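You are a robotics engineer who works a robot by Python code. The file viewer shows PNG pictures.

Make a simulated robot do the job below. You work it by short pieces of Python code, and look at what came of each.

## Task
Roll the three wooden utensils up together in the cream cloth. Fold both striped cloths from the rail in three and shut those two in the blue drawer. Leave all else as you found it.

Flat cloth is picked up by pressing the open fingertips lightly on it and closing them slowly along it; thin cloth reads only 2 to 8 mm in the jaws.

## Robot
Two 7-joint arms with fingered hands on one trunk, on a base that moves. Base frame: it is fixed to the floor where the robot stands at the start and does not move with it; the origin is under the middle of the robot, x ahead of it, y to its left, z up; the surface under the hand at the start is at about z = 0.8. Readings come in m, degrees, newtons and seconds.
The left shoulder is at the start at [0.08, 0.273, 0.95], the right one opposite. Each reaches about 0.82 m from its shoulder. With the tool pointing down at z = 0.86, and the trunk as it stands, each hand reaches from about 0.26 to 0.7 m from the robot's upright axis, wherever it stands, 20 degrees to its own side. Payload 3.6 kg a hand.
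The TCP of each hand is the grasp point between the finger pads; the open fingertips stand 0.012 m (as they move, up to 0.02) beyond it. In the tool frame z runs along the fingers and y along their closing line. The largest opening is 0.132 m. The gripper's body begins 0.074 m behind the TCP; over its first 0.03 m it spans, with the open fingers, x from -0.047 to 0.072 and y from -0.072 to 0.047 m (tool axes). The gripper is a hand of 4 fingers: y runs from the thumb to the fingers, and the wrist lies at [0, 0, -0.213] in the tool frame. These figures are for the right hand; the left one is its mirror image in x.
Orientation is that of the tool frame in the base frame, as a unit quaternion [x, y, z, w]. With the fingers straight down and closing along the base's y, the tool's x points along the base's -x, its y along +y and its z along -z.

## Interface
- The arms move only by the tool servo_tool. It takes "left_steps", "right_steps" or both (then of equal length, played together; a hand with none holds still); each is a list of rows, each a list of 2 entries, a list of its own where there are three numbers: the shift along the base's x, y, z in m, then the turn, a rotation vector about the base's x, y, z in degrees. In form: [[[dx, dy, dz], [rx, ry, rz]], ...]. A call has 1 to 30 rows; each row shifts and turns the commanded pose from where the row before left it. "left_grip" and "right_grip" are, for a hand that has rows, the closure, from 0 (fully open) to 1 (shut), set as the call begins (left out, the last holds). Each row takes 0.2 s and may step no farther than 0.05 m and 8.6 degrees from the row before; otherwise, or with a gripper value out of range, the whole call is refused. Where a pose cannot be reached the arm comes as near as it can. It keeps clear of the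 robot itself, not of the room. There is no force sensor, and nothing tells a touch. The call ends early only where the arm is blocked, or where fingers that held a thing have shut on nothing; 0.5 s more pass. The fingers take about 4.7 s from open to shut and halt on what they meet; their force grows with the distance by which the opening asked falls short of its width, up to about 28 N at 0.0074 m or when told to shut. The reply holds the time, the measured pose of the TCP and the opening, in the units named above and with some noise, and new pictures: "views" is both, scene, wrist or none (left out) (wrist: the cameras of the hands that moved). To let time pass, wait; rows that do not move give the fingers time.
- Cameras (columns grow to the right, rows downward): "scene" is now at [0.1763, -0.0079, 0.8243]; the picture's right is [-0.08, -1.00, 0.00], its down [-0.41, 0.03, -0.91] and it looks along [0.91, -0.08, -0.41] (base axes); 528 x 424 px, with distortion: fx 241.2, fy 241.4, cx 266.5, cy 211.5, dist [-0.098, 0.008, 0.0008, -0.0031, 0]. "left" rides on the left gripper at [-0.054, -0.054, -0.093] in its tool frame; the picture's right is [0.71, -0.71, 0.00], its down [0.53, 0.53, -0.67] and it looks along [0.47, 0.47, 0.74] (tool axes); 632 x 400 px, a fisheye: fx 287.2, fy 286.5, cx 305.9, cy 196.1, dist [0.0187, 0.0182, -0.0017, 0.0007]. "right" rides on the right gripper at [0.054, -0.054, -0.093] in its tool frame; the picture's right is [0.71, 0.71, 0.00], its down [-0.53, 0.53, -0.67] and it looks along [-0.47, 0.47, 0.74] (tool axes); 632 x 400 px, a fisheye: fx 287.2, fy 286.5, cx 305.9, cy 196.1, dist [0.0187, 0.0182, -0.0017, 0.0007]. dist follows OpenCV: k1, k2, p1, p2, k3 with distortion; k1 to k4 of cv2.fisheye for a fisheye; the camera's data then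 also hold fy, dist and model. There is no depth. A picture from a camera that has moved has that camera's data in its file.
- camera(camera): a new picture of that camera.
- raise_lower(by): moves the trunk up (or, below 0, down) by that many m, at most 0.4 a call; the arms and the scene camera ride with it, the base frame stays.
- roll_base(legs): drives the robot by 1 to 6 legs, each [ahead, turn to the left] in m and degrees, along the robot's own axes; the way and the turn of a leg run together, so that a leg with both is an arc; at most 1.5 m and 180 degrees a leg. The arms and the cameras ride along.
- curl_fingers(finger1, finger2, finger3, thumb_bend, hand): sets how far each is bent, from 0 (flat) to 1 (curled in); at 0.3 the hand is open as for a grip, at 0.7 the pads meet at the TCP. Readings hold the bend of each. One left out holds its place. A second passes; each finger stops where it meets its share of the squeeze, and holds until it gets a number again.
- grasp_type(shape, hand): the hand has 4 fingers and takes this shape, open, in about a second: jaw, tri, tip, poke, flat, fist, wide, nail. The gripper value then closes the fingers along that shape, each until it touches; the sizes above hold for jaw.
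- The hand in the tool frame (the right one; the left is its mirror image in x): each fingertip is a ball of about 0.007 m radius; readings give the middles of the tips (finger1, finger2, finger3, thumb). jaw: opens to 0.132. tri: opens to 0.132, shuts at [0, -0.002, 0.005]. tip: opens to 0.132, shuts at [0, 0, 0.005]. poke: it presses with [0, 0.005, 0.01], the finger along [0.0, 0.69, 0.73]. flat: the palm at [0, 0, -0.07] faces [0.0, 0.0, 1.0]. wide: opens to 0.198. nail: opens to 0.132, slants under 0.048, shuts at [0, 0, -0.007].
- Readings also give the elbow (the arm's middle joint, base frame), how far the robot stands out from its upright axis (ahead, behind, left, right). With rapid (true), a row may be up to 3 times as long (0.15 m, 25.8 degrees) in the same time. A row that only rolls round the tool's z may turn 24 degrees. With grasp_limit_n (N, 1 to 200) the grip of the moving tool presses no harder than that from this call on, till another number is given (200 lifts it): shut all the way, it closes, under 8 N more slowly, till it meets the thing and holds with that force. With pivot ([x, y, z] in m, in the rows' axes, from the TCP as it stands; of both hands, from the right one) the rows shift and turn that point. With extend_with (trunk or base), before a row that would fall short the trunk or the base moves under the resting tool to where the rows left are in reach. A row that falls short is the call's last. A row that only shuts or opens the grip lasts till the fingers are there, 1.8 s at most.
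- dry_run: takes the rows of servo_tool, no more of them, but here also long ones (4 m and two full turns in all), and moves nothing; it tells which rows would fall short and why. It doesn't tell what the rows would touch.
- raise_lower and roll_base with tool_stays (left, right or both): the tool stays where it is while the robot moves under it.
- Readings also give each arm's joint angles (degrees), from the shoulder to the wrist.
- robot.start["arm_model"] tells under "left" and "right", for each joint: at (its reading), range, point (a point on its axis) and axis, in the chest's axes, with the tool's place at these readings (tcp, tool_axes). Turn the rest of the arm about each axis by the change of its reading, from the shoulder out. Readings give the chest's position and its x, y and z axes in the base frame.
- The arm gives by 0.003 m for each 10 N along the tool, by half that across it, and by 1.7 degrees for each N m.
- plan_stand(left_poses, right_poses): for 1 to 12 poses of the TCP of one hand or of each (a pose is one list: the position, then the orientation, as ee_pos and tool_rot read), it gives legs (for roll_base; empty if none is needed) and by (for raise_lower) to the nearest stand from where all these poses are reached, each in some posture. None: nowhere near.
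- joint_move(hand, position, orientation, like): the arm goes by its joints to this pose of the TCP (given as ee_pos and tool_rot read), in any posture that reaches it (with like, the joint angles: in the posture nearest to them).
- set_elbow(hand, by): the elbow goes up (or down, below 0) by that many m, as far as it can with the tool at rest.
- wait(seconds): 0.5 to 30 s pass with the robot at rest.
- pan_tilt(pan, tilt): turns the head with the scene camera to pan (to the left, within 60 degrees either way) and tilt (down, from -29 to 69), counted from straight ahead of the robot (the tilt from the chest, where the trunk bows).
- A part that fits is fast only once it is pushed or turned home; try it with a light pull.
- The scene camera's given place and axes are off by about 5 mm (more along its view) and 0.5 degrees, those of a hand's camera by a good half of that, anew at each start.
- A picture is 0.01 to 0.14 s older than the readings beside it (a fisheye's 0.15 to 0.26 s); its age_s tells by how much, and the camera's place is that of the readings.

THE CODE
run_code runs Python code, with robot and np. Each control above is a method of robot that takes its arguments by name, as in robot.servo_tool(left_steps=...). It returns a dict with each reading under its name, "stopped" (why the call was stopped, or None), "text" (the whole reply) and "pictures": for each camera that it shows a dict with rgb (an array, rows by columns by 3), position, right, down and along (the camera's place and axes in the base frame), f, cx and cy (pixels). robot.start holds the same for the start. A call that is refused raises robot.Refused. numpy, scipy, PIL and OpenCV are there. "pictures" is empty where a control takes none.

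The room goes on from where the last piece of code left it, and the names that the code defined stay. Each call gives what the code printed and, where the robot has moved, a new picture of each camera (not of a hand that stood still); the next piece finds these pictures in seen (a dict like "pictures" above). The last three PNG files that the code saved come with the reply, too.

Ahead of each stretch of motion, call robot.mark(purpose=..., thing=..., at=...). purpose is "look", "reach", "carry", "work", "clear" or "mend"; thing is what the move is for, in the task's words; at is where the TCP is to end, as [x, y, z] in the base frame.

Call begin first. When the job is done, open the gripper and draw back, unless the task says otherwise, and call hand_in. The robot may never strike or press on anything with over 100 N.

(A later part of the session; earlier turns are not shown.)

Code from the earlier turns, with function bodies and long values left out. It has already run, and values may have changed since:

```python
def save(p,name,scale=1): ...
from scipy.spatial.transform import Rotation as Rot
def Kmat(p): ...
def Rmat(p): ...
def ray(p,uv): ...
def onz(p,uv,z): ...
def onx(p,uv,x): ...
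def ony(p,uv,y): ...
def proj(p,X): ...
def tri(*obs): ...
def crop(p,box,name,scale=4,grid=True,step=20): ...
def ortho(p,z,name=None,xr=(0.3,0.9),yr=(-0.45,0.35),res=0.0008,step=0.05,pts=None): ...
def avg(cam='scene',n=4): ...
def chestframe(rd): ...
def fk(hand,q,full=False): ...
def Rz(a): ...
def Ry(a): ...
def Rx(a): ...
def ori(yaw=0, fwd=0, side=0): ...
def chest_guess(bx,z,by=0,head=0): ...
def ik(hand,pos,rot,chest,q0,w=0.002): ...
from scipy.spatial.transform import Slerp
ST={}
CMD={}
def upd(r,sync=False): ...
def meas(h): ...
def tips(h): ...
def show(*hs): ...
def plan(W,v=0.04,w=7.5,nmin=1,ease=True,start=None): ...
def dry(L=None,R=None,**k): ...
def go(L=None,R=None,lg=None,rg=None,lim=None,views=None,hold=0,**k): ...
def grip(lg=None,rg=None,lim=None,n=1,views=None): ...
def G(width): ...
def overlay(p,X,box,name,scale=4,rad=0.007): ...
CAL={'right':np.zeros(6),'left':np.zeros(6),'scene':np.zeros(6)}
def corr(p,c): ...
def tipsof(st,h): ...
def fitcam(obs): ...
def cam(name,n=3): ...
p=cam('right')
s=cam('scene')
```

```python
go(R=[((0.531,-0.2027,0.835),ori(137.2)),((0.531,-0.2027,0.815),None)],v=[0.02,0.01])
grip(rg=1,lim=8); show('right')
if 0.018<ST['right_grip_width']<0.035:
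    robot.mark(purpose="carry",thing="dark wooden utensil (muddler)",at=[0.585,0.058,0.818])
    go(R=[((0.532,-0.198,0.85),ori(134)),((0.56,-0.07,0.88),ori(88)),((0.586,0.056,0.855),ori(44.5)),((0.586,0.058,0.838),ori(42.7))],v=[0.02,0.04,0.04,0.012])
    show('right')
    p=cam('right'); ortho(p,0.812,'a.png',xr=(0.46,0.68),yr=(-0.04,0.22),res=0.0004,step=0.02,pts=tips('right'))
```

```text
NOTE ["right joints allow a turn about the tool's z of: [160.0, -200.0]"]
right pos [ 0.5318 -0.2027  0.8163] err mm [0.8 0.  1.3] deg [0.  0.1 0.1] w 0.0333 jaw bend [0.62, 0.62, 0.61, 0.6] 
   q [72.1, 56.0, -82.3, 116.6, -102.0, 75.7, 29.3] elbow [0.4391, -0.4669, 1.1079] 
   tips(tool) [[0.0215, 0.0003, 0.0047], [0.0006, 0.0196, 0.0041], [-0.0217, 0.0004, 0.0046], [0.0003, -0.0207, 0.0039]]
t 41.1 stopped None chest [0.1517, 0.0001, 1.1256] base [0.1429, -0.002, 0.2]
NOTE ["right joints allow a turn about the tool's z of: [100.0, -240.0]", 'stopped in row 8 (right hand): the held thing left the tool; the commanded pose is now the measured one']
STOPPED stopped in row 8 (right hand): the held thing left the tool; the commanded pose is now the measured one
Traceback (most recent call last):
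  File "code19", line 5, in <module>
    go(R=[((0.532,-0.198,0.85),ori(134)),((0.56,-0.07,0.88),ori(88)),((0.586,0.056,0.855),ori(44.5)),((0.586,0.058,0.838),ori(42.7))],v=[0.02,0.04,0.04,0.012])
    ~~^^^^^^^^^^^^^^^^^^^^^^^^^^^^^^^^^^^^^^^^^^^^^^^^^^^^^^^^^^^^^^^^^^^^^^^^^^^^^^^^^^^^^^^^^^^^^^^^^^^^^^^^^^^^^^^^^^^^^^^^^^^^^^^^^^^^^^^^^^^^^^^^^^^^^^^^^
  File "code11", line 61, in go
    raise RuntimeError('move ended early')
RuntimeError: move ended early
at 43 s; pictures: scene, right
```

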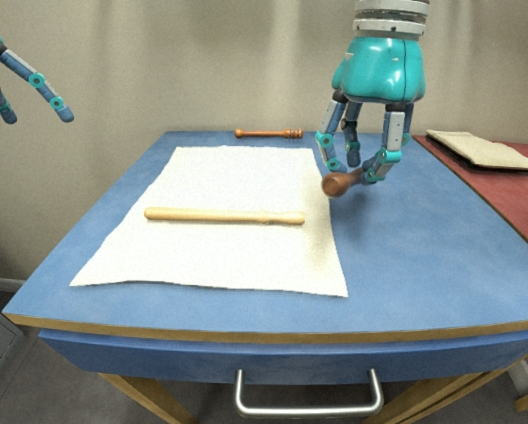

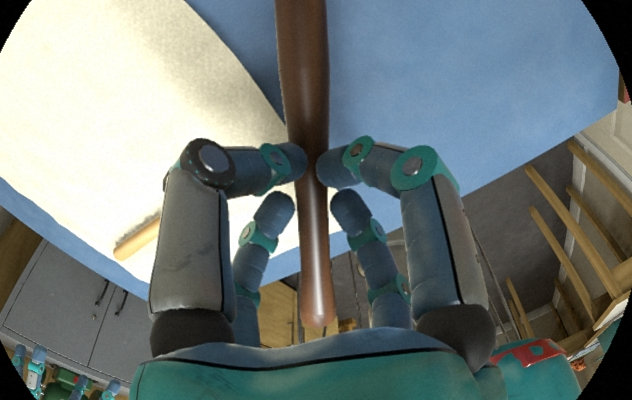

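```python
show('right')
s=cam('scene'); p=cam('right'); crop(s,(260,60,450,250),'a.png',5); save(p,'b.png',2)
```

```text
right pos [ 0.5543 -0.1009  0.879 ] err mm [0. 0. 0.] deg [0. 0. 0.] w 0.0294 jaw bend [0.7, 0.62, 0.61, 0.63] 
   q [82.2, 40.6, -77.6, 106.5, -93.9, 83.5, 74.5] elbow [0.4871, -0.3809, 1.1282] 
   tips(tool) [[0.0099, -0.0002, 0.0014], [0.0006, 0.0196, 0.0041], [-0.0217, 0.0004, 0.0046], [-0.0001, -0.0145, 0.0018]]
t 43.0 stopped stopped in row 8 (right hand): the held thing left the tool; the commanded pose is now the measured one chest [0.1516, 0.0004, 1.1262] base [0.1429, -0.002, 0.2]
at 47 s; pictures: a.png, b.png
```

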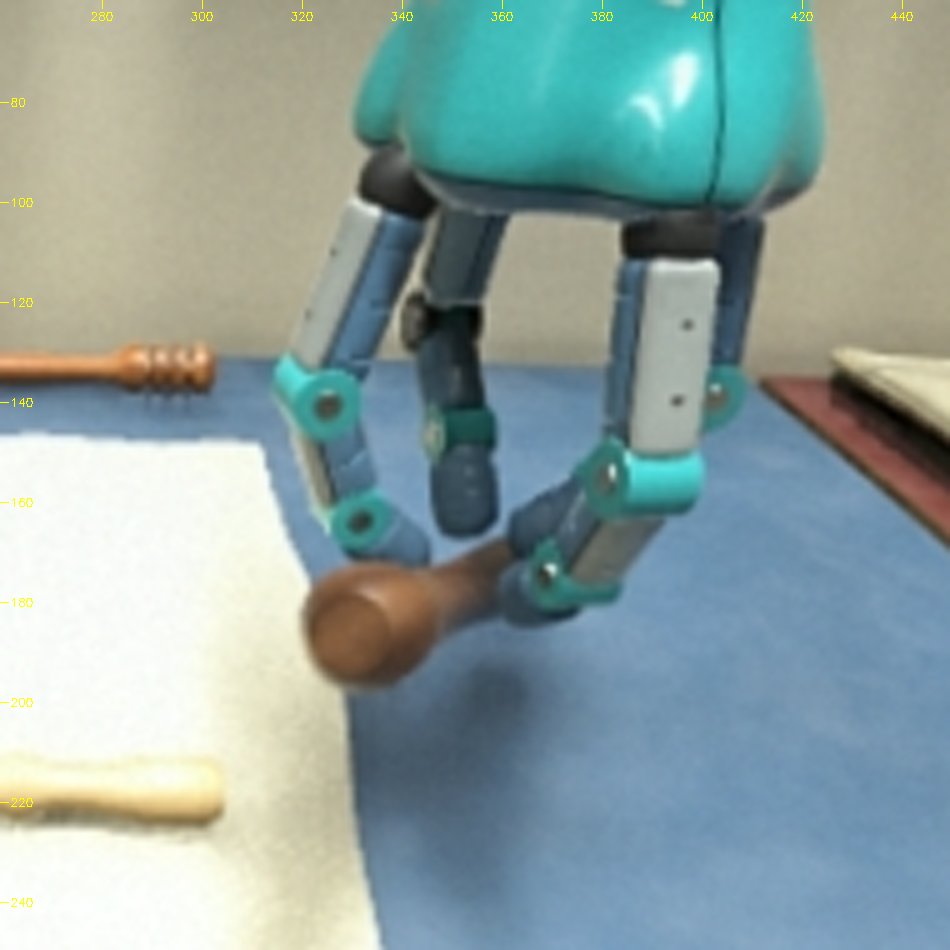

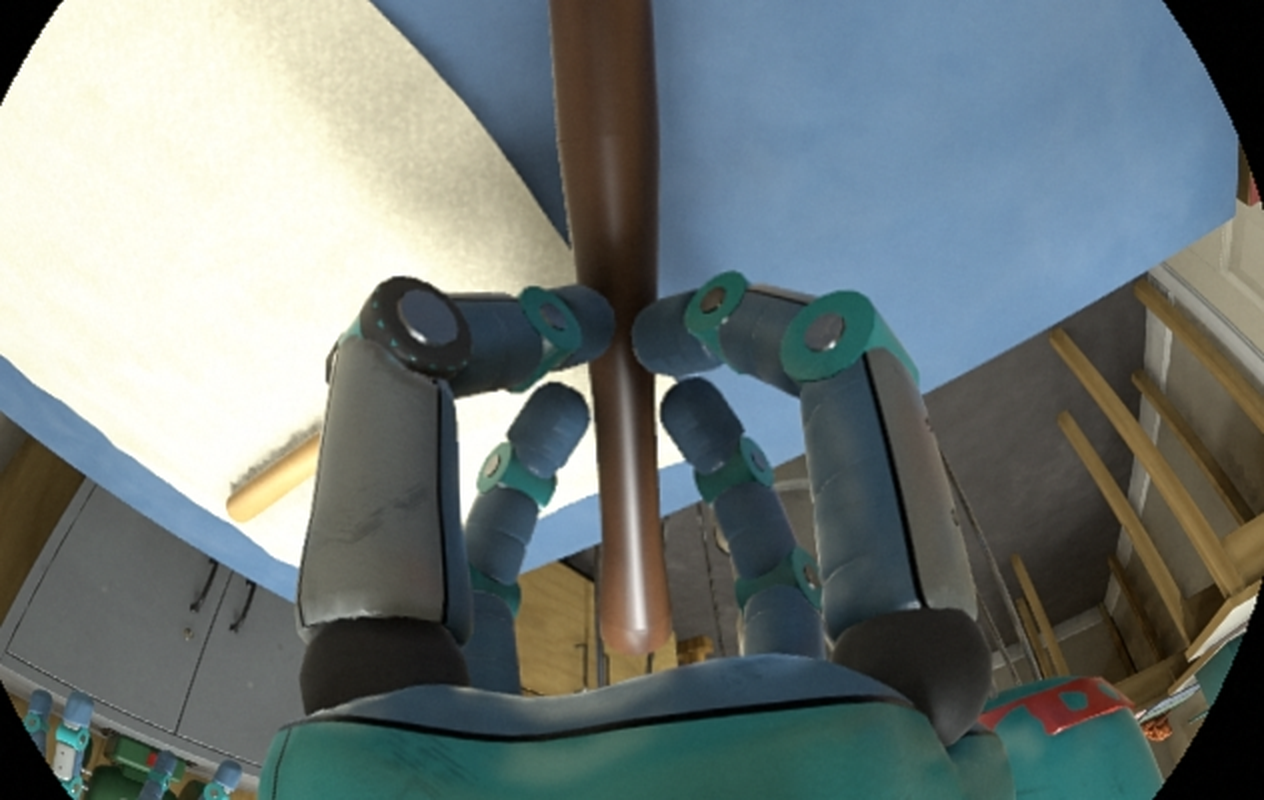

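```python
Pm,Rm=meas('right')
def plane_n(p,uvs):
    d=ray(p,uvs); return np.linalg.svd(d)[2][-1]
n1=plane_n(p,[(301.5,2),(305,65),(309,135),(312,205),(315,260),(317.5,310)])
n2=plane_n(s,[(334,184.5),(347,179.5),(358,174.5)])
d=np.cross(n1,n2); d/=np.linalg.norm(d); d*=np.sign(d[0])
K,e=tri((s,(333.5,184.5)),(p,(317.5,312)))
print('dir',d,'tilt',np.degrees(np.arcsin(d[2])),'knob',K,e,'in tool',Rm.inv().apply(K-Pm),Rm.inv().apply(d))
T=tips('right'); piv=(T[1]+T[2])/2; print('pivot',piv, 'dir from knob',(piv-K)/np.linalg.norm(piv-K),np.linalg.norm(piv-K))
# width of the pestle (0.021) gives its distance
for a,b in [((275.5,2),(327,2)),((281,70),(330,70)),((300.5,312),(335.5,312))]:
    r_=ray(p,[a,b]); ang=np.arccos(r_[0]@r_[1]); m=r_.sum(0); m/=np.linalg.norm(m); X=np.array(p['position'])+m*0.0105/np.sin(ang/2); print(X,Rm.inv().apply(X-Pm))
overlay(s,T,(290,120,420,220),'a.png',7)
```

```text
dir [ 0.7792 -0.5279 -0.338 ] tilt -19.752575588828766 knob [ 0.4915 -0.0589  0.8985] [0.0009, 0.0009] in tool [-0.0502  0.0565 -0.0193] [ 0.6296 -0.7006  0.3359]
pivot [ 0.5429 -0.0918  0.8747] dir from knob [ 0.7844 -0.5025 -0.3636] 0.0655328305331772
[ 0.6106 -0.1383  0.8409] [ 0.0448 -0.0508  0.0379]
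[ 0.5865 -0.1221  0.8464] [ 0.0254 -0.0291  0.0325]
[ 0.4833 -0.0525  0.8941] [-0.0576  0.0638 -0.0149]
at 47 s; pictures: a.png
```

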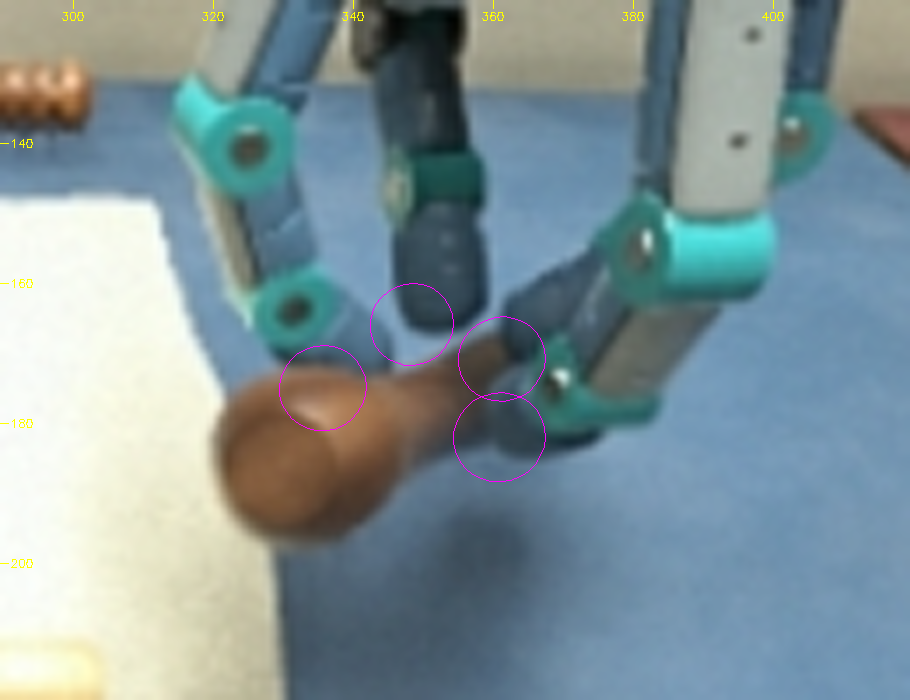

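```python
d_t=Rm.inv().apply(d); piv_t=Rm.inv().apply(piv-Pm)
tgt=np.array([np.cos(np.radians(-92)),np.sin(np.radians(-92)),0])
def frame(a,b):
    a=a/np.linalg.norm(a); b=b-a*(a@b); b/=np.linalg.norm(b); return np.c_[a,b,np.cross(a,b)]
Rt=Rot.from_matrix(frame(tgt,np.array([0,0,-1.]))@frame(d_t,np.array([0,0,1.])).T)
def at(pv,R,off): return np.array(pv)-R.apply(off)
Rmid=Slerp([0,1],Rot.concatenate([Rm,Rt]))(0.55)
robot.mark(purpose="carry",thing="dark wooden utensil (muddler)",at=[0.587,0.058,0.818])
go(R=[(at((0.575,0.0,0.868),Rmid,piv_t),Rmid),(at((0.588,0.070,0.838),Rt,piv_t),Rt)],v=[0.025,0.02],w=5)
show('right')
p=cam('right'); s=cam('scene'); ortho(p,0.812,'a.png',xr=(0.46,0.68),yr=(-0.04,0.22),res=0.0004,step=0.02,pts=tips('right')); crop(s,(120,120,350,260),'b.png',5)
```

```text
NOTE ["right hand out of reach, approached as far as the arm can: row 13 (row 13: the arm would meet the robot's body; short by 0.005 m and 1.0 degrees)", "right joints allow a turn about the tool's z of: [50.0, -170.0]"]
STOPPED None
Traceback (most recent call last):
  File "code22", line 9, in <module>
    go(R=[(at((0.575,0.0,0.868),Rmid,piv_t),Rmid),(at((0.588,0.070,0.838),Rt,piv_t),Rt)],v=[0.025,0.02],w=5)
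    ~~^^^^^^^^^^^^^^^^^^^^^^^^^^^^^^^^^^^^^^^^^^^^^^^^^^^^^^^^^^^^^^^^^^^^^^^^^^^^^^^^^^^^^^^^^^^^^^^^^^^^^^
  File "code11", line 61, in go
    raise RuntimeError('move ended early')
RuntimeError: move ended early
at 51 s; pictures: scene, right
```

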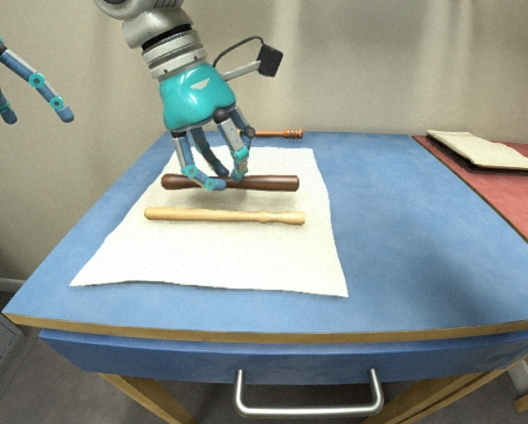

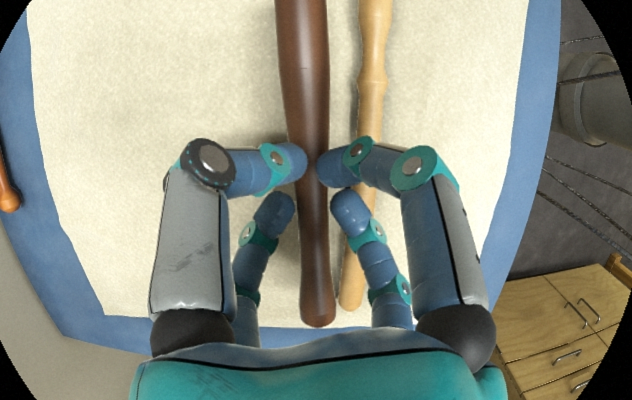

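```python
show('right')
Pm,Rm=meas('right'); print('pivot',Pm+Rm.apply(piv_t),'dir',Rm.apply(d_t))
p=cam('right'); s=cam('scene')
print('mud ends',onz(s,[(163,181),(299,183)],0.843),'spur ends',onz(s,[(145,213),(305,218)],0.811))
print('spur via wrist',onz(p,[(376,20),(371,80),(351,300)],0.811),'mud via wrist',onz(p,[(301.5,2),(305,65),(317.5,310)],0.842))
for dy,dt in [(0.066,0),(0.066,5),(0.066,8),(0.062,5)]:
    R_=Rx(dt)*Rt
    dry(R=[(at((0.587,dy,0.817),R_,piv_t),R_)],v=0.008)
```

```text
right pos [0.5857 0.0484 0.8515] err mm [0. 0. 0.] deg [0. 0. 0.] w 0.0294 jaw bend [0.7, 0.62, 0.61, 0.63] 
   q [92.4, -2.5, -83.7, 52.9, -93.8, 96.4, 119.8] elbow [0.474, -0.145, 1.1109] 
   tips(tool) [[0.0099, -0.0002, 0.0014], [0.0006, 0.0196, 0.0041], [-0.0217, 0.0004, 0.0046], [-0.0001, -0.0145, 0.0018]]
t 50.5 stopped None chest [0.1515, 0.0, 1.1262] base [0.1429, -0.002, 0.2]
pivot [0.5865 0.0608 0.8428] dir [ 0.022  -0.9996 -0.0199]
mud ends [[ 0.5905  0.1416  0.843 ]
 [ 0.5842 -0.0432  0.843 ]] spur ends [[ 0.5603  0.165   0.811 ]
 [ 0.5499 -0.05    0.811 ]]
spur via wrist [[ 0.5523 -0.0262  0.811 ]
 [ 0.5551  0.0056  0.811 ]
 [ 0.5605  0.1521  0.811 ]] mud via wrist [[ 0.5892 -0.0271  0.842 ]
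 [ 0.5886 -0.0008  0.842 ]
 [ 0.5853  0.129   0.842 ]]
rows 5 right hand would fall short: row 2, 3, 4, 5 (row 2: the arm would meet the robot's body; short by 0.006 m and 1.0 degrees; the last pose is in reach with the trunk moved by -0.1 m; with extend_with the robot looks for a place from which the rows are in reach)
right fingertips at the last pose, as now bent (base frame): [[0.577, 0.048, 0.827], [0.572, 0.067, 0.817], [0.602, 0.066, 0.817], [0.594, 0.043, 0.828]]
rows 5 every row is in reach
right fingertips at the last pose, as now bent (base frame): [[0.577, 0.047, 0.826], [0.572, 0.067, 0.817], [0.602, 0.066, 0.817], [0.594, 0.043, 0.826]]
rows 5 every row is in reach
right fingertips at the last pose, as now bent (base frame): [[0.577, 0.046, 0.825], [0.572, 0.067, 0.817], [0.602, 0.066, 0.817], [0.594, 0.042, 0.824]]
rows 5 every row is in reach
right fingertips at the last pose, as now bent (base frame): [[0.577, 0.043, 0.826], [0.572, 0.063, 0.817], [0.602, 0.062, 0.817], [0.594, 0.039, 0.826]]
at 56 s; pictures: scene
```

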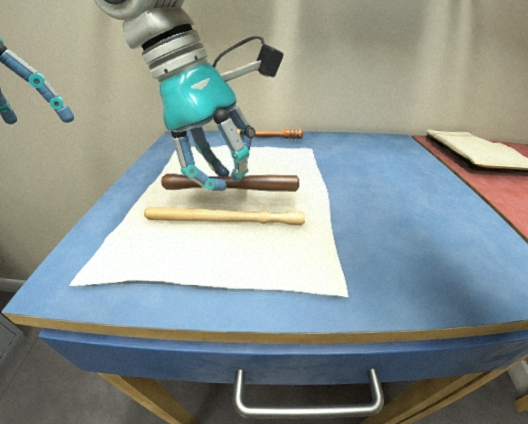

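```python
R_=Rx(3)*Rt
r=dry(R=[(at((0.587,0.066,0.8185),R_,piv_t),R_)],v=0.008)
if 'every row' not in r['text']:
    R_=Rx(4.5)*Rt
go(R=[(at((0.587,0.066,0.8185),R_,piv_t),R_)],v=0.008,w=2)
show('right')
p=cam('right'); s=cam('scene');crop(s,(120,120,350,260),'b.png',5)
```

```text
rows 5 every row is in reach
right fingertips at the last pose, as now bent (base frame): [[0.577, 0.047, 0.828], [0.572, 0.067, 0.819], [0.602, 0.066, 0.819], [0.594, 0.043, 0.828]]
NOTE ["right joints allow a turn about the tool's z of: [50.0, -50.0]"]
right pos [0.5854 0.0536 0.827 ] err mm [-0.   0.2  0.2] deg [-0.1 -0.2  0. ] w 0.0291 jaw bend [0.7, 0.62, 0.61, 0.63] 
   q [87.0, -4.3, -79.3, 50.7, -100.9, 96.3, 121.8] elbow [0.4689, -0.145, 1.0841] 
   tips(tool) [[0.0099, -0.0002, 0.0014], [0.0006, 0.0196, 0.0041], [-0.0217, 0.0004, 0.0046], [-0.0001, -0.0145, 0.0018]]
t 59.8 stopped None chest [0.1513, 0.0001, 1.1266] base [0.1429, -0.002, 0.2]
at 60 s; pictures: scene, right, b.png
```

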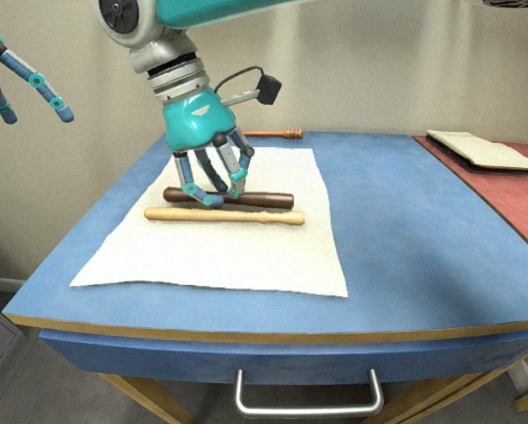

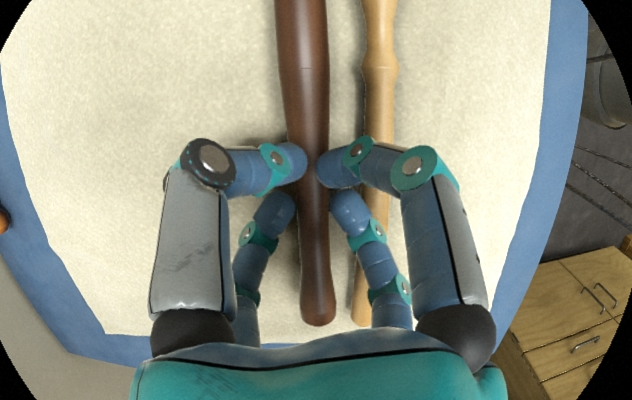

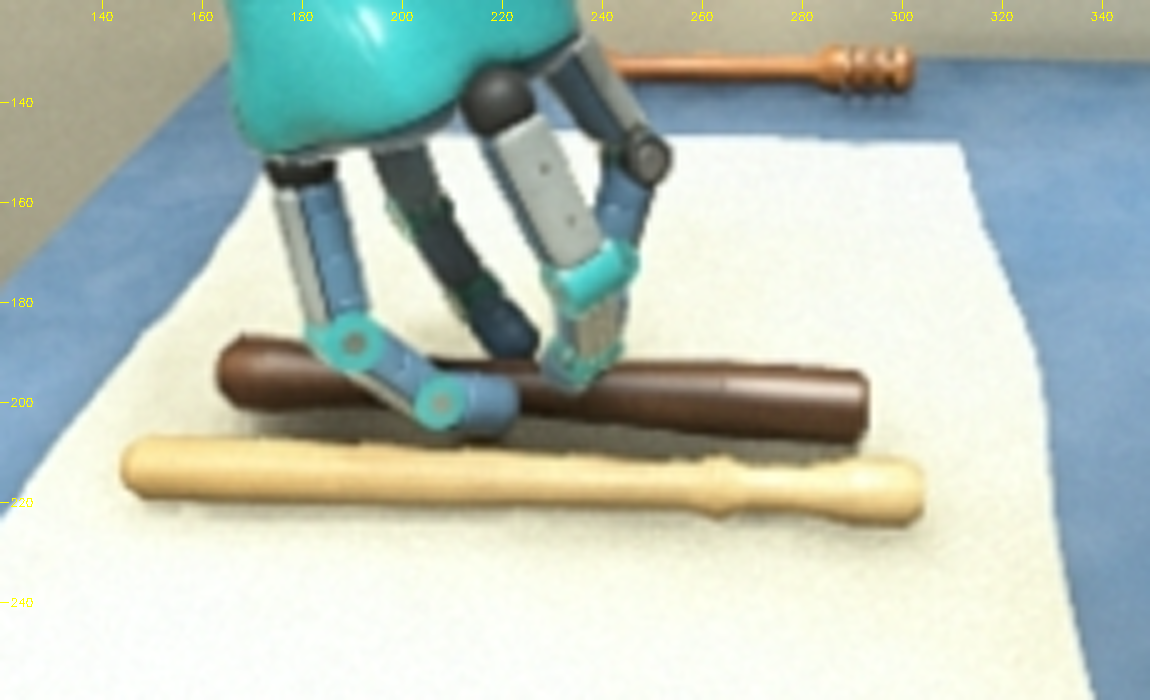

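```python
go(R=[(CMD['right'][0]+[0,0,-0.003],None)],v=0.003)
robot.mark(purpose="clear",thing="dark wooden utensil (muddler)",at=[0.572,0.052,0.85])
upd(robot.curl_fingers(hand='right',finger1=0.6,finger2=0.6,finger3=0.54,thumb_bend=0.55)); show('right')
go(R=[(CMD['right'][0]+[0,0.002,0.022],None)],v=0.01)
robot.mark(purpose="reach",thing="spurtle and muddler, to push them together",at=[0.572,0.055,0.816])
go(R=[((0.572,0.055,0.848),ori(42.5))],rg=G(0.09),w=3.5)
show('right')
p=cam('right'); s=cam('scene'); ortho(p,0.812,'a.png',xr=(0.46,0.68),yr=(-0.04,0.22),res=0.0004,step=0.02,pts=tips('right')); crop(s,(120,120,350,260),'b.png',5)
```

```text
NOTE ["right joints allow a turn about the tool's z of: [50.0, -20.0]"]
right pos [0.5858 0.0541 0.8241] err mm [0.4 0.7 0.3] deg [ 0.  -0.2  0. ] w 0.0216 fingers bend [0.62, 0.6, 0.55, 0.55] 
   q [85.6, -4.8, -77.2, 50.2, -103.8, 97.3, 121.3] elbow [0.4671, -0.1449, 1.0768] 
   tips(tool) [[0.02, 0.0, 0.0031], [0.0008, 0.023, 0.0052], [-0.0313, 0.0005, 0.0047], [0.0004, -0.0294, 0.0049]]
t 62.1 stopped None chest [0.1514, 0.0001, 1.1267] base [0.1429, -0.002, 0.2]
NOTE ["right joints allow a turn about the tool's z of: [50.0, -200.0]"]
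NOTE ["right joints allow a turn about the tool's z of: [60.0, -300.0]"]
right pos [0.5715 0.0552 0.8481] err mm [-0.5  0.2  0.1] deg [-0.   0.1 -0. ] w 0.0876 jaw bend [0.43, 0.43, 0.43, 0.44] 
   q [80.6, 9.4, -71.1, 75.1, -103.6, 89.4, 127.2] elbow [0.491, -0.2231, 1.0731] 
   tips(tool) [[0.0514, -0.0002, 0.0051], [-0.0001, 0.0512, 0.0045], [-0.0509, 0.0002, 0.0051], [-0.0007, -0.0514, 0.0059]]
t 65.0 stopped None chest [0.1515, -0.0001, 1.1267] base [0.1429, -0.002, 0.2]
at 65 s; pictures: scene, right, a.png, b.png
```

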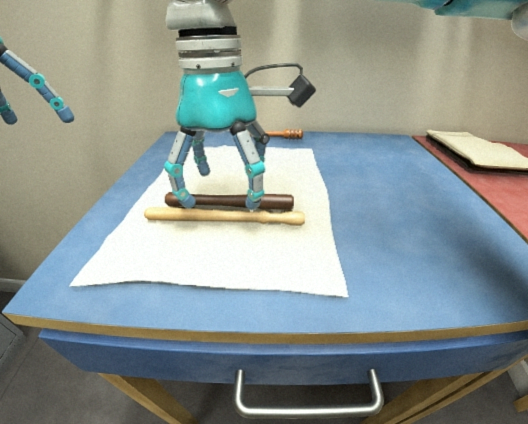

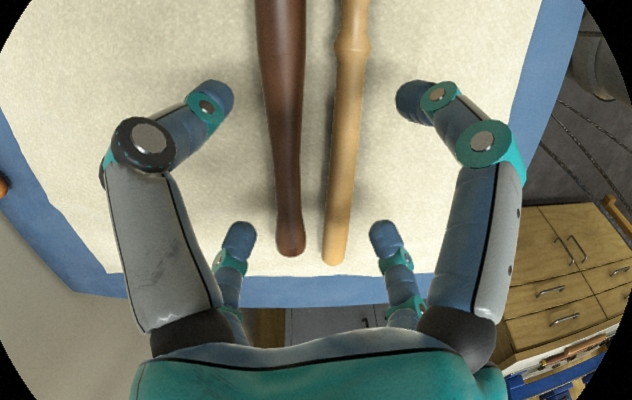

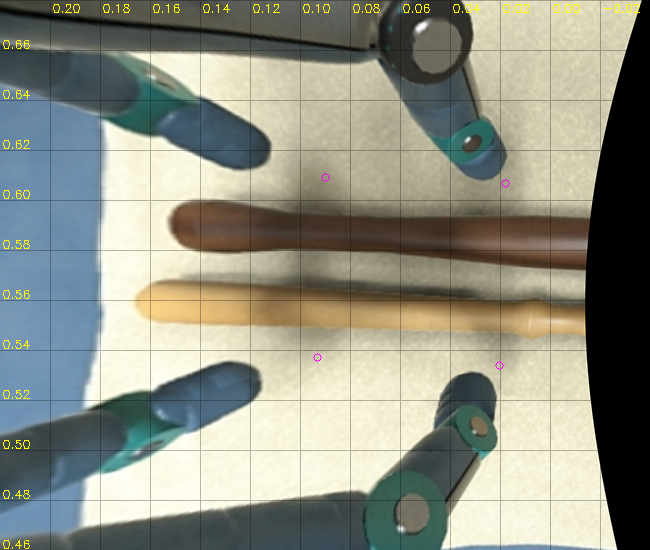

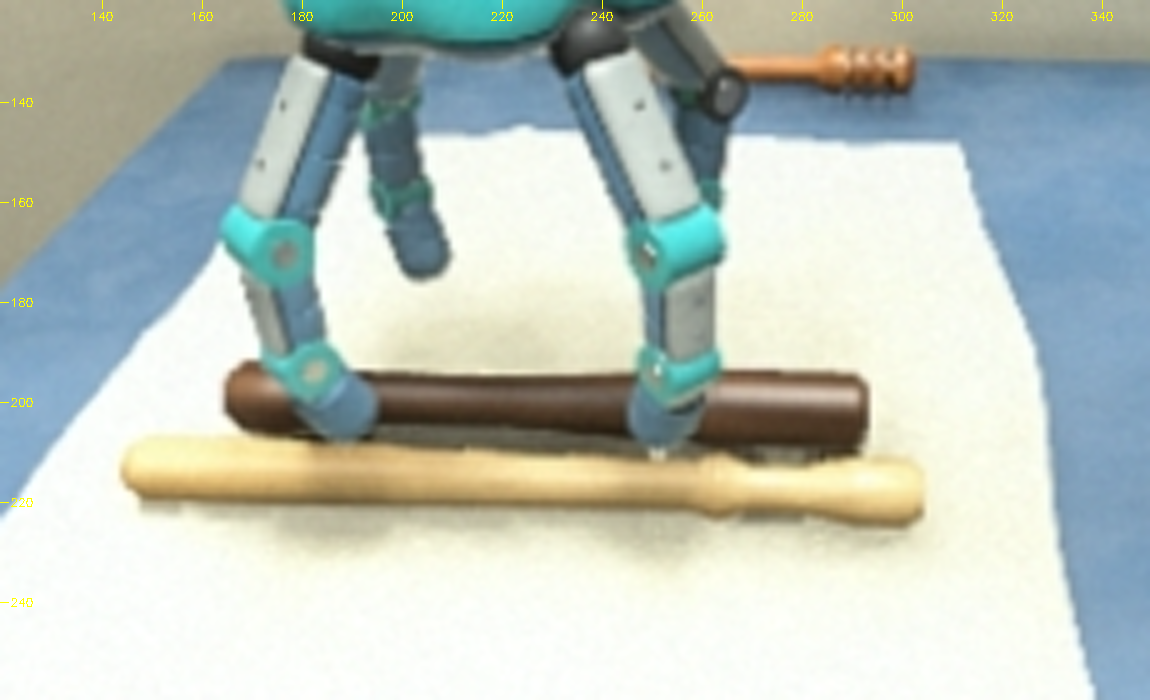

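```python
robot.mark(purpose="work",thing="spurtle and muddler, pushed together",at=[0.5715,0.055,0.817])
go(R=[((0.5715,0.055,0.8165),None)],v=0.011)
grip(rg=G(0.057),lim=5); show('right')
p=cam('right'); s=cam('scene'); ortho(p,0.812,'a.png',xr=(0.46,0.68),yr=(-0.04,0.22),res=0.0004,step=0.02,pts=tips('right')); crop(s,(120,120,350,260),'b.png',5)
```

```text
NOTE ["right joints allow a turn about the tool's z of: [50.0, -300.0]"]
right pos [0.5717 0.0557 0.8189] err mm [0.2 0.7 2.4] deg [-0.   0.1 -0. ] w 0.0563 jaw bend [0.54, 0.54, 0.53, 0.53] 
   q [78.4, 8.1, -73.2, 72.8, -105.4, 86.7, 126.1] elbow [0.4871, -0.22, 1.058] 
   tips(tool) [[0.0335, 0.0002, 0.0049], [-0.0003, 0.0341, 0.0045], [-0.0336, -0.0004, 0.0046], [0.0, -0.0334, 0.0057]]
t 67.9 stopped None chest [0.1512, 0.0001, 1.1267] base [0.1429, -0.002, 0.2]
at 68 s; pictures: scene, right, a.png, b.png
```

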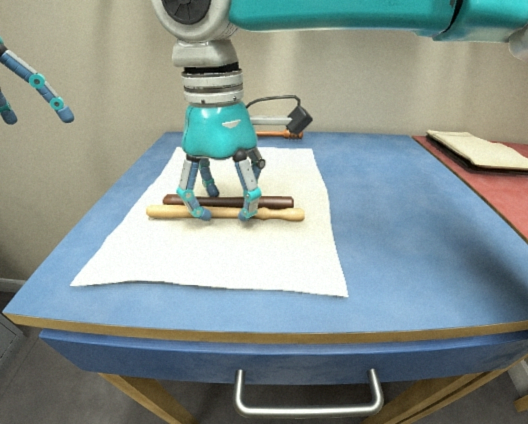

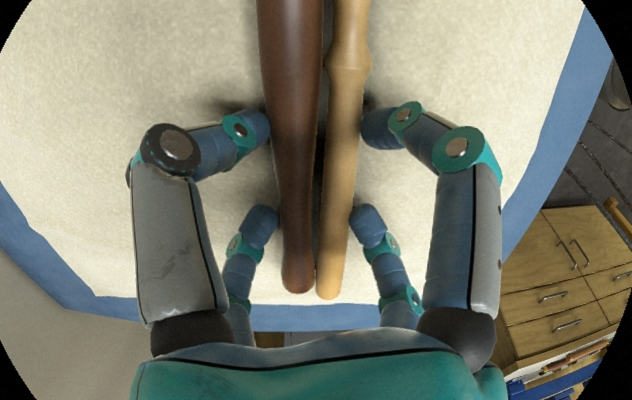

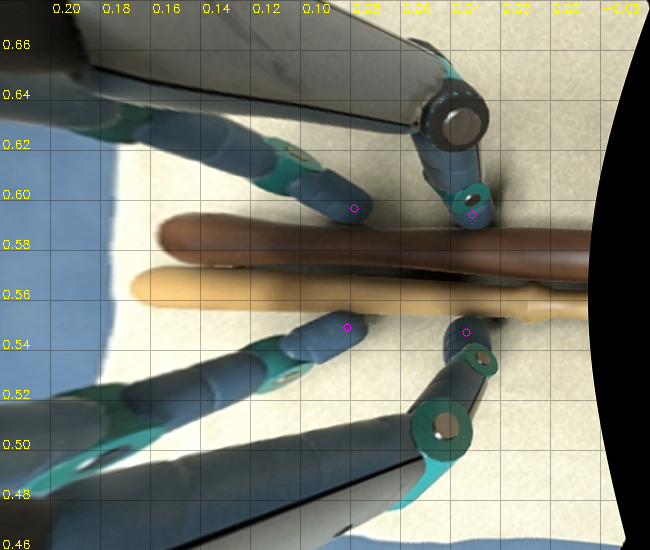

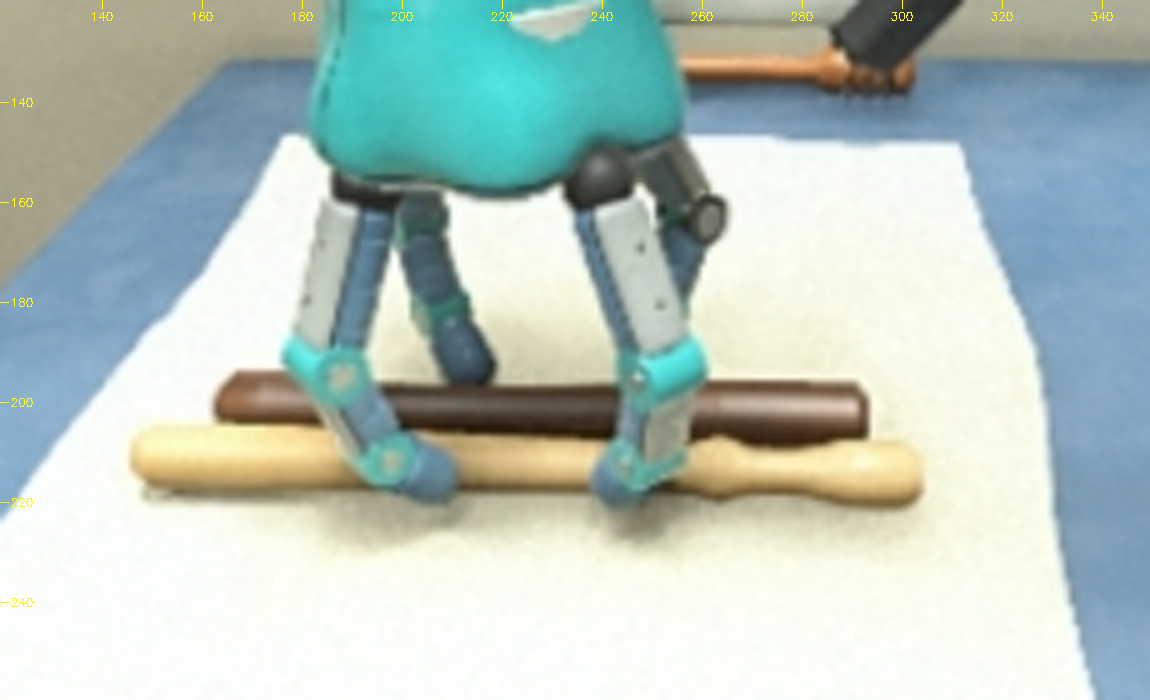

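```python
robot.mark(purpose="clear",thing="spurtle and muddler",at=[0.59,0.03,0.88])
CMD['right']=(meas('right')[0],CMD['right'][1])
grip(rg=G(0.068))
go(R=[((0.573,0.054,0.85),None),((0.62,-0.03,0.89),ori(36,8))],v=[0.02,0.04])
robot.mark(purpose="reach",thing="wooden honey dipper",at=[0.849,-0.012,0.817])
r=upd(robot.roll_base(legs=[[0,12]]),sync=True); print(r['text'])
upd(robot.pan_tilt(pan=-4,tilt=38))
for f in (15,18,22):
    dry(R=[((0.76,0.0,0.89),ori(45,f)),((0.849,-0.012,0.815),None)])
```

```text
NOTE ["right joints allow a turn about the tool's z of: [40.0, -300.0]"]
time_s: 72.4
left_ee_pos: [0.4804, 0.3653, 0.9414]
left_tool_rot: [0.93, -0.368, 0.0, 0.002]
left_grip_width: 0.1319
left_shape: jaw
left_bend: [0.3, 0.3, 0.3, 0.3]
left_fingertips: [[-0.0738, 0.0003, 0.0048], [0.0003, 0.0736, 0.0057], [0.0726, -0.0004, 0.0053], [0.0006, -0.0732, 0.0047]]
left_joint angles: [86.2, 77.4, -82.1, 118.2, -81.9, 79.1, 92.7]
left_elbow: [0.2611, 0.5501, 1.2059]
right_ee_pos: [0.6157, 0.0569, 0.887]
right_tool_rot: [-0.404, 0.912, -0.018, 0.068]
right_grip_width: 0.0678
right_shape: jaw
right_bend: [0.5, 0.5, 0.5, 0.5]
right_fingertips: [[0.04, -0.0001, 0.0054], [-0.0007, 0.0402, 0.0047], [-0.0409, -0.0002, 0.0052], [0.0002, -0.0398, 0.0049]]
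right_joint angles: [80.7, 25.2, -69.6, 88.6, -106.4, 90.0, 131.7]
right_elbow: [0.555, -0.2359, 1.0981]
trunk travel left (down, up): [-0.404, 0.272]
robot x, y, heading: [0.1451, -0.0085, 11.8]
stands out: [0.53, 0.26, 0.6, 0.37]
chest position: [0.152, -0.0088, 1.1265]
chest axes: [[0.9781, 0.2049, -0.0378], [-0.205, 0.9788, 0.0001], [0.037, 0.0077, 0.9993]]
head pan, tilt: [0.0, 38.0]
rows 9 right hand would fall short: row 9 (row 9: the arm is stretched; short by 0.016 m and 0.0 degrees; the last pose is in reach with the trunk moved by -0.05 m; with extend_with the robot looks for a place from which the rows are in reach)
right fingertips at the last pose, as now bent (base frame): [[0.822, -0.04, 0.803], [0.822, 0.016, 0.803], [0.877, 0.016, 0.818], [0.877, -0.04, 0.818]]
rows 9 right hand would fall short: row 9 (row 9: the arm is stretched; short by 0.006 m and 0.0 degrees; the last pose is in reach with the trunk moved by -0.05 m; with extend_with the robot looks for a place from which the rows are in reach)
right fingertips at the last pose, as now bent (base frame): [[0.823, -0.04, 0.802], [0.823, 0.016, 0.802], [0.877, 0.016, 0.819], [0.877, -0.04, 0.819]]
rows 9 every row is in reach
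right fingertips at the last pose, as now bent (base frame): [[0.824, -0.04, 0.8], [0.824, 0.016, 0.8], [0.877, 0.016, 0.821], [0.877, -0.04, 0.821]]
at 73 s; pictures: scene, right, left
```

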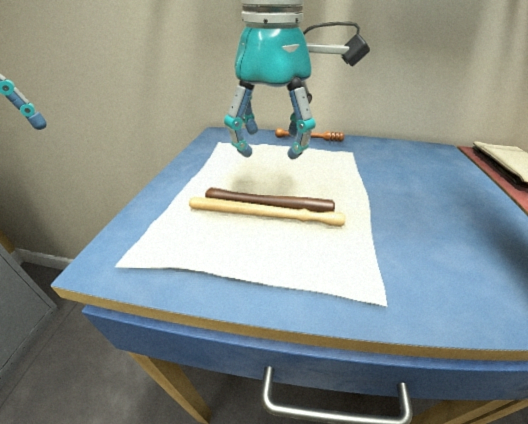

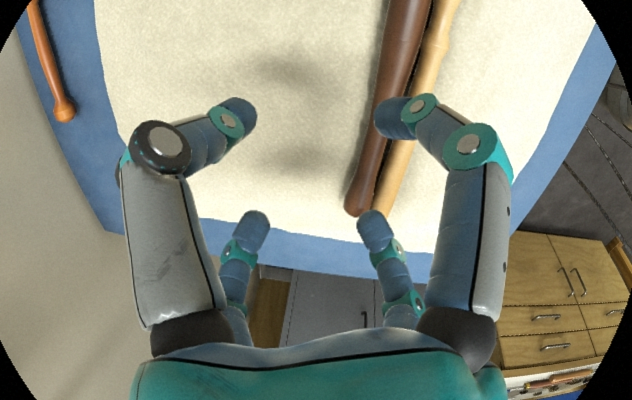

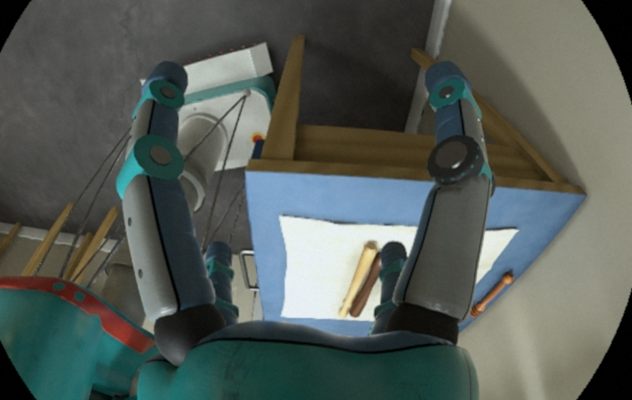

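```python
def go2(**k):
    return go(**k)
import builtins
_print=builtins.print
src_filter=lambda l: l.startswith(('time_s','left_','right_','trunk travel','robot x','stands out','chest ','head pan','left joints allow','right joints allow'))
def go(L=None,R=None,lg=None,rg=None,lim=None,views=None,hold=0,ext=None,**k):
    W={h:x for h,x in(('left',L),('right',R)) if x}; rows,traj=plan(W,**k)
    for h in rows: rows[h]+= [[[0,0,0],[0,0,0]]]*hold
    N=len(list(rows.values())[0]); nc=int(np.ceil(N/30)); sz=int(np.ceil(N/nc))
    for i in range(0,N,sz):
        a={h+'_steps':x[i:i+sz] for h,x in rows.items()}
        if i==0:
            if lg is not None:a['left_grip']=float(lg)
            if rg is not None:a['right_grip']=float(rg)
            if lim is not None:a['grasp_limit_n']=lim
        if ext: a['extend_with']=ext
        if views and i+sz>=N:a['views']=views
        r=upd(robot.servo_tool(**a))
        extra=[l for l in r['text'].split('\n') if not src_filter(l)]
        if extra: print('NOTE',extra)
        if r['stopped'] or any('short' in l for l in extra):
            print('STOPPED',r['stopped']); 
            for h in rows: CMD[h]=meas(h)
            raise RuntimeError('move ended early')
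        for h in rows:
            j=min(i+sz,len(traj[h][0])-1); CMD[h]=(traj[h][0][j],traj[h][1][j])
    return r
go(R=[((0.75,0.015,0.885),ori(45,19)),((0.841,-0.008,0.846),ori(45,24))],rg=G(0.044),v=0.035)
show('right')
p=cam('right'); s=cam('scene'); ortho(p,0.8125,'a.png',xr=(0.76,0.92),yr=(-0.1,0.12),res=0.0003,step=0.02,pts=tips('right')); overlay(s,tips('right'),(250,70,390,170),'b.png',7)
```

```text
right pos [ 0.8413 -0.0084  0.8461] err mm [ 0.3 -0.4  0.1] deg [-0.2  0.2  0.2] w 0.044 jaw bend [0.57, 0.57, 0.57, 0.57] 
   q [80.6, 19.4, -72.6, 42.3, -116.2, 67.3, 99.8] elbow [0.548, -0.2067, 1.086] 
   tips(tool) [[0.0278, 0.0, 0.0049], [0.0001, 0.0283, 0.0045], [-0.0272, -0.0002, 0.0053], [0.0003, -0.029, 0.0047]]
t 75.7 stopped None chest [0.1517, -0.0088, 1.1265] base [0.1451, -0.0086, 11.9]
at 76 s; pictures: scene, right, a.png, b.png
```

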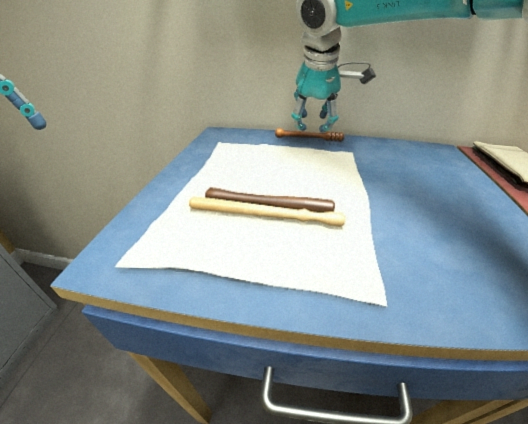

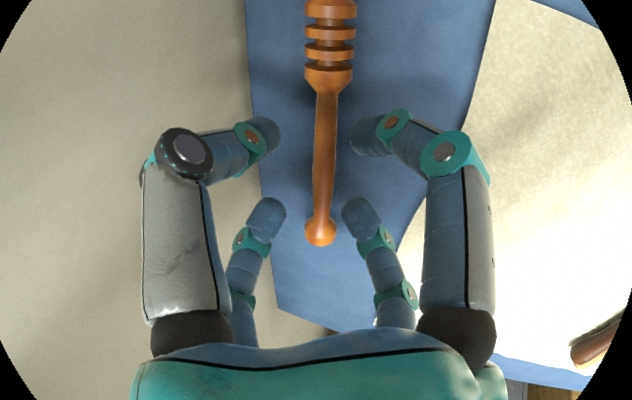

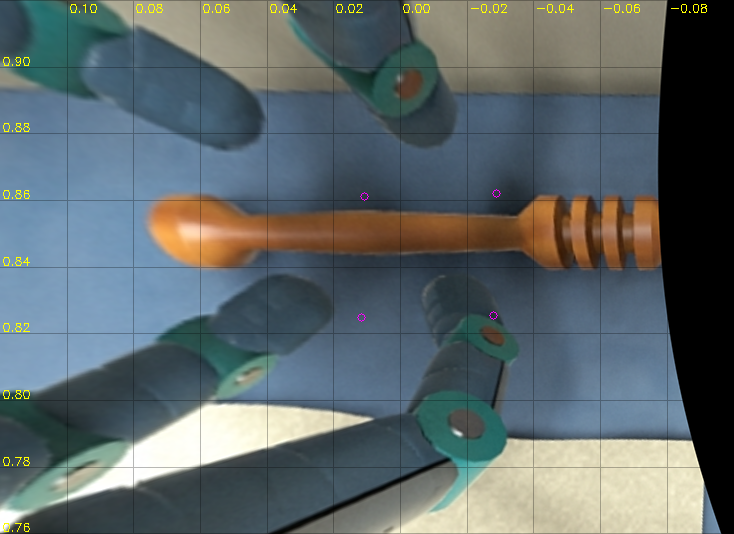

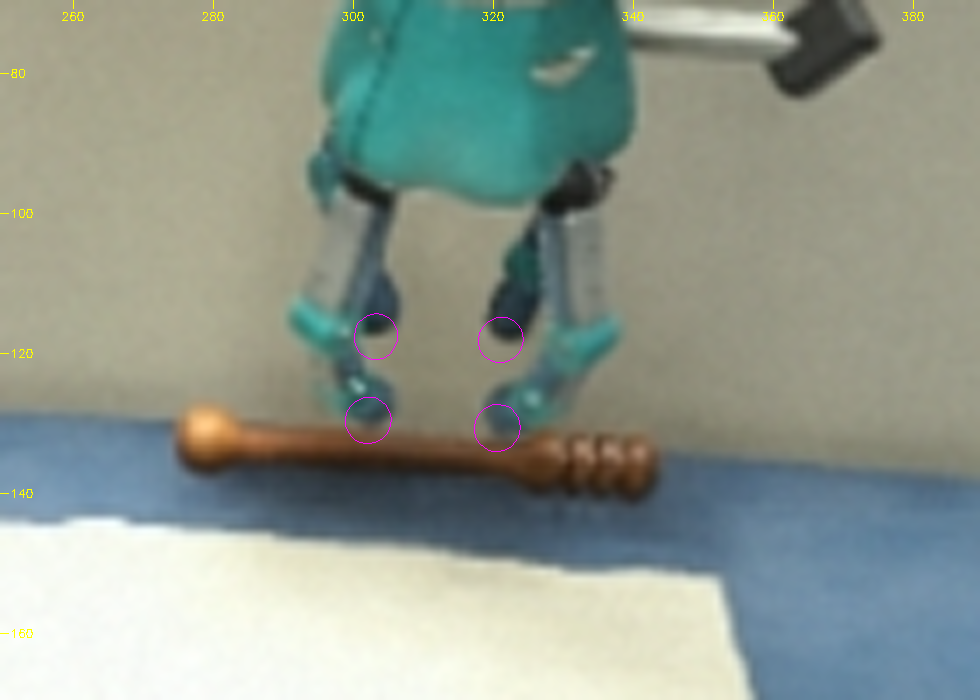

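```python
go(R=[((0.8495,-0.009,0.8165),None)],v=0.009)
show('right'); print(tips('right'))
Pa=cam('right')
go(R=[((0.8500,-0.009,0.8125),None)],v=0.003)
show('right'); print(tips('right'))
p=cam('right'); s=cam('scene'); ortho(p,0.807,'a.png',xr=(0.76,0.92),yr=(-0.1,0.12),res=0.0003,step=0.02,pts=tips('right')); overlay(s,tips('right'),(250,70,390,170),'b.png',7)
```

```text
right pos [ 0.8495 -0.0081  0.8171] err mm [0.  0.9 0.6] deg [-0.1  0.2  0.2] w 0.044 jaw bend [0.57, 0.57, 0.57, 0.57] 
   q [79.4, 14.1, -72.6, 31.4, -115.6, 62.7, 94.6] elbow [0.5389, -0.1821, 1.0721] 
   tips(tool) [[0.0278, 0.0, 0.0049], [0.0001, 0.0283, 0.0045], [-0.0272, -0.0002, 0.0053], [0.0003, -0.029, 0.0047]]
t 77.0 stopped None chest [0.1517, -0.0089, 1.1265] base [0.1451, -0.0086, 11.9]
[[ 0.8336 -0.0278  0.8047]
 [ 0.8329  0.0118  0.8049]
 [ 0.8693  0.0111  0.82  ]
 [ 0.87   -0.0287  0.821 ]]
right pos [ 0.8497 -0.0083  0.8163] err mm [-0.3  0.7  3.8] deg [-0.2  0.3  0.3] w 0.0442 jaw bend [0.58, 0.58, 0.57, 0.57] 
   q [79.5, 13.5, -72.5, 30.1, -115.4, 62.4, 93.9] elbow [0.5379, -0.179, 1.0721] 
   tips(tool) [[0.0278, 0.0, 0.0049], [0.0001, 0.0283, 0.0045], [-0.0272, -0.0002, 0.0053], [0.0003, -0.029, 0.0047]]
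t 77.9 stopped None chest [0.1508, -0.0087, 1.1268] base [0.1451, -0.0086, 11.8]
[[ 0.8338 -0.0281  0.804 ]
 [ 0.833   0.0115  0.804 ]
 [ 0.8695  0.0109  0.8192]
 [ 0.8703 -0.0289  0.8202]]
at 78 s; pictures: scene, right, a.png, b.png
```

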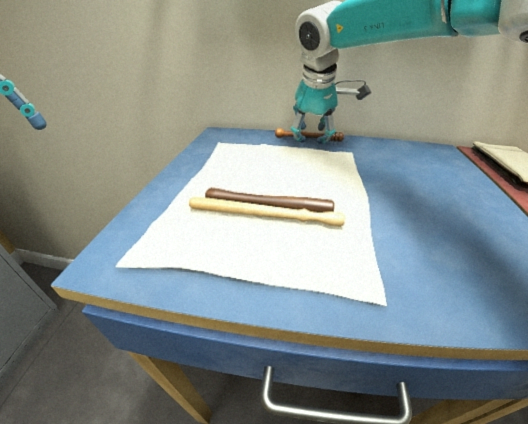

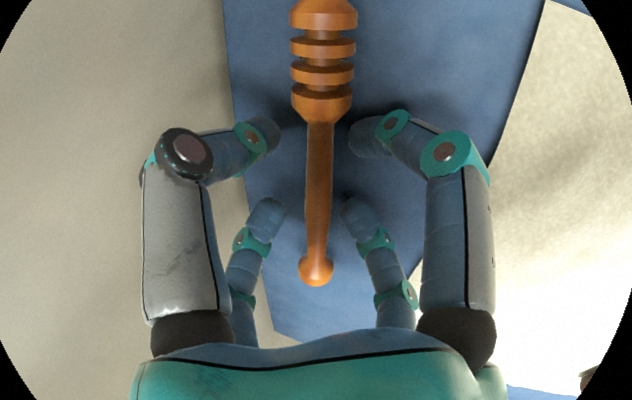

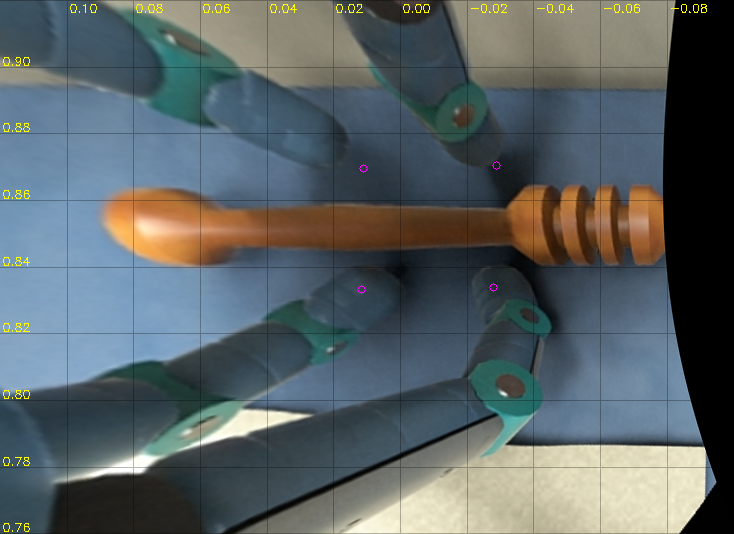

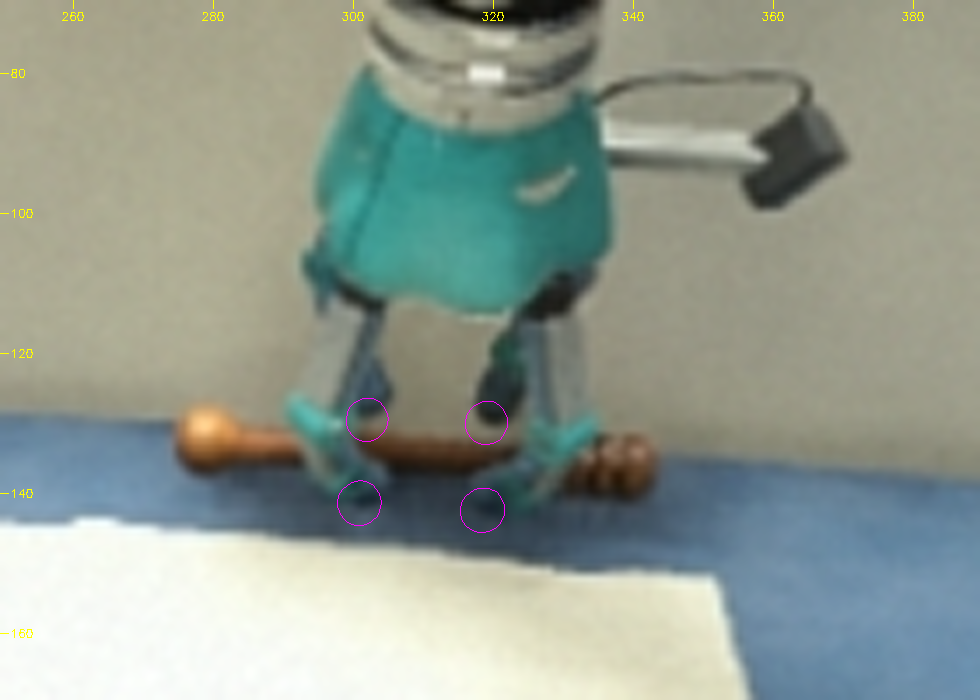

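```python
go(R=[((0.8500,-0.009,0.8138),None)],rg=1,lim=5,nmin=2,hold=6)
show('right'); print(tips('right'))
p=cam('right'); save(p,'a.png',1.5)
```

```text
right pos [ 0.85   -0.0082  0.8147] err mm [0.  0.8 0.9] deg [-0.1  0.1  0.2] w 0.0328 jaw bend [0.61, 0.61, 0.61, 0.6] 
   q [79.4, 13.6, -72.6, 30.4, -115.6, 62.2, 94.1] elbow [0.538, -0.18, 1.0709] 
   tips(tool) [[0.0222, -0.0006, 0.0046], [-0.0001, 0.0218, 0.0048], [-0.0216, 0.0002, 0.004], [0.0001, -0.0223, 0.0055]]
t 80.3 stopped None chest [0.1512, -0.0085, 1.1267] base [0.1451, -0.0086, 11.8]
[[ 0.838  -0.0244  0.8043]
 [ 0.8379  0.0072  0.8041]
 [ 0.8654  0.0073  0.8171]
 [ 0.8666 -0.024   0.8161]]
at 80 s; pictures: scene, right, a.png
```

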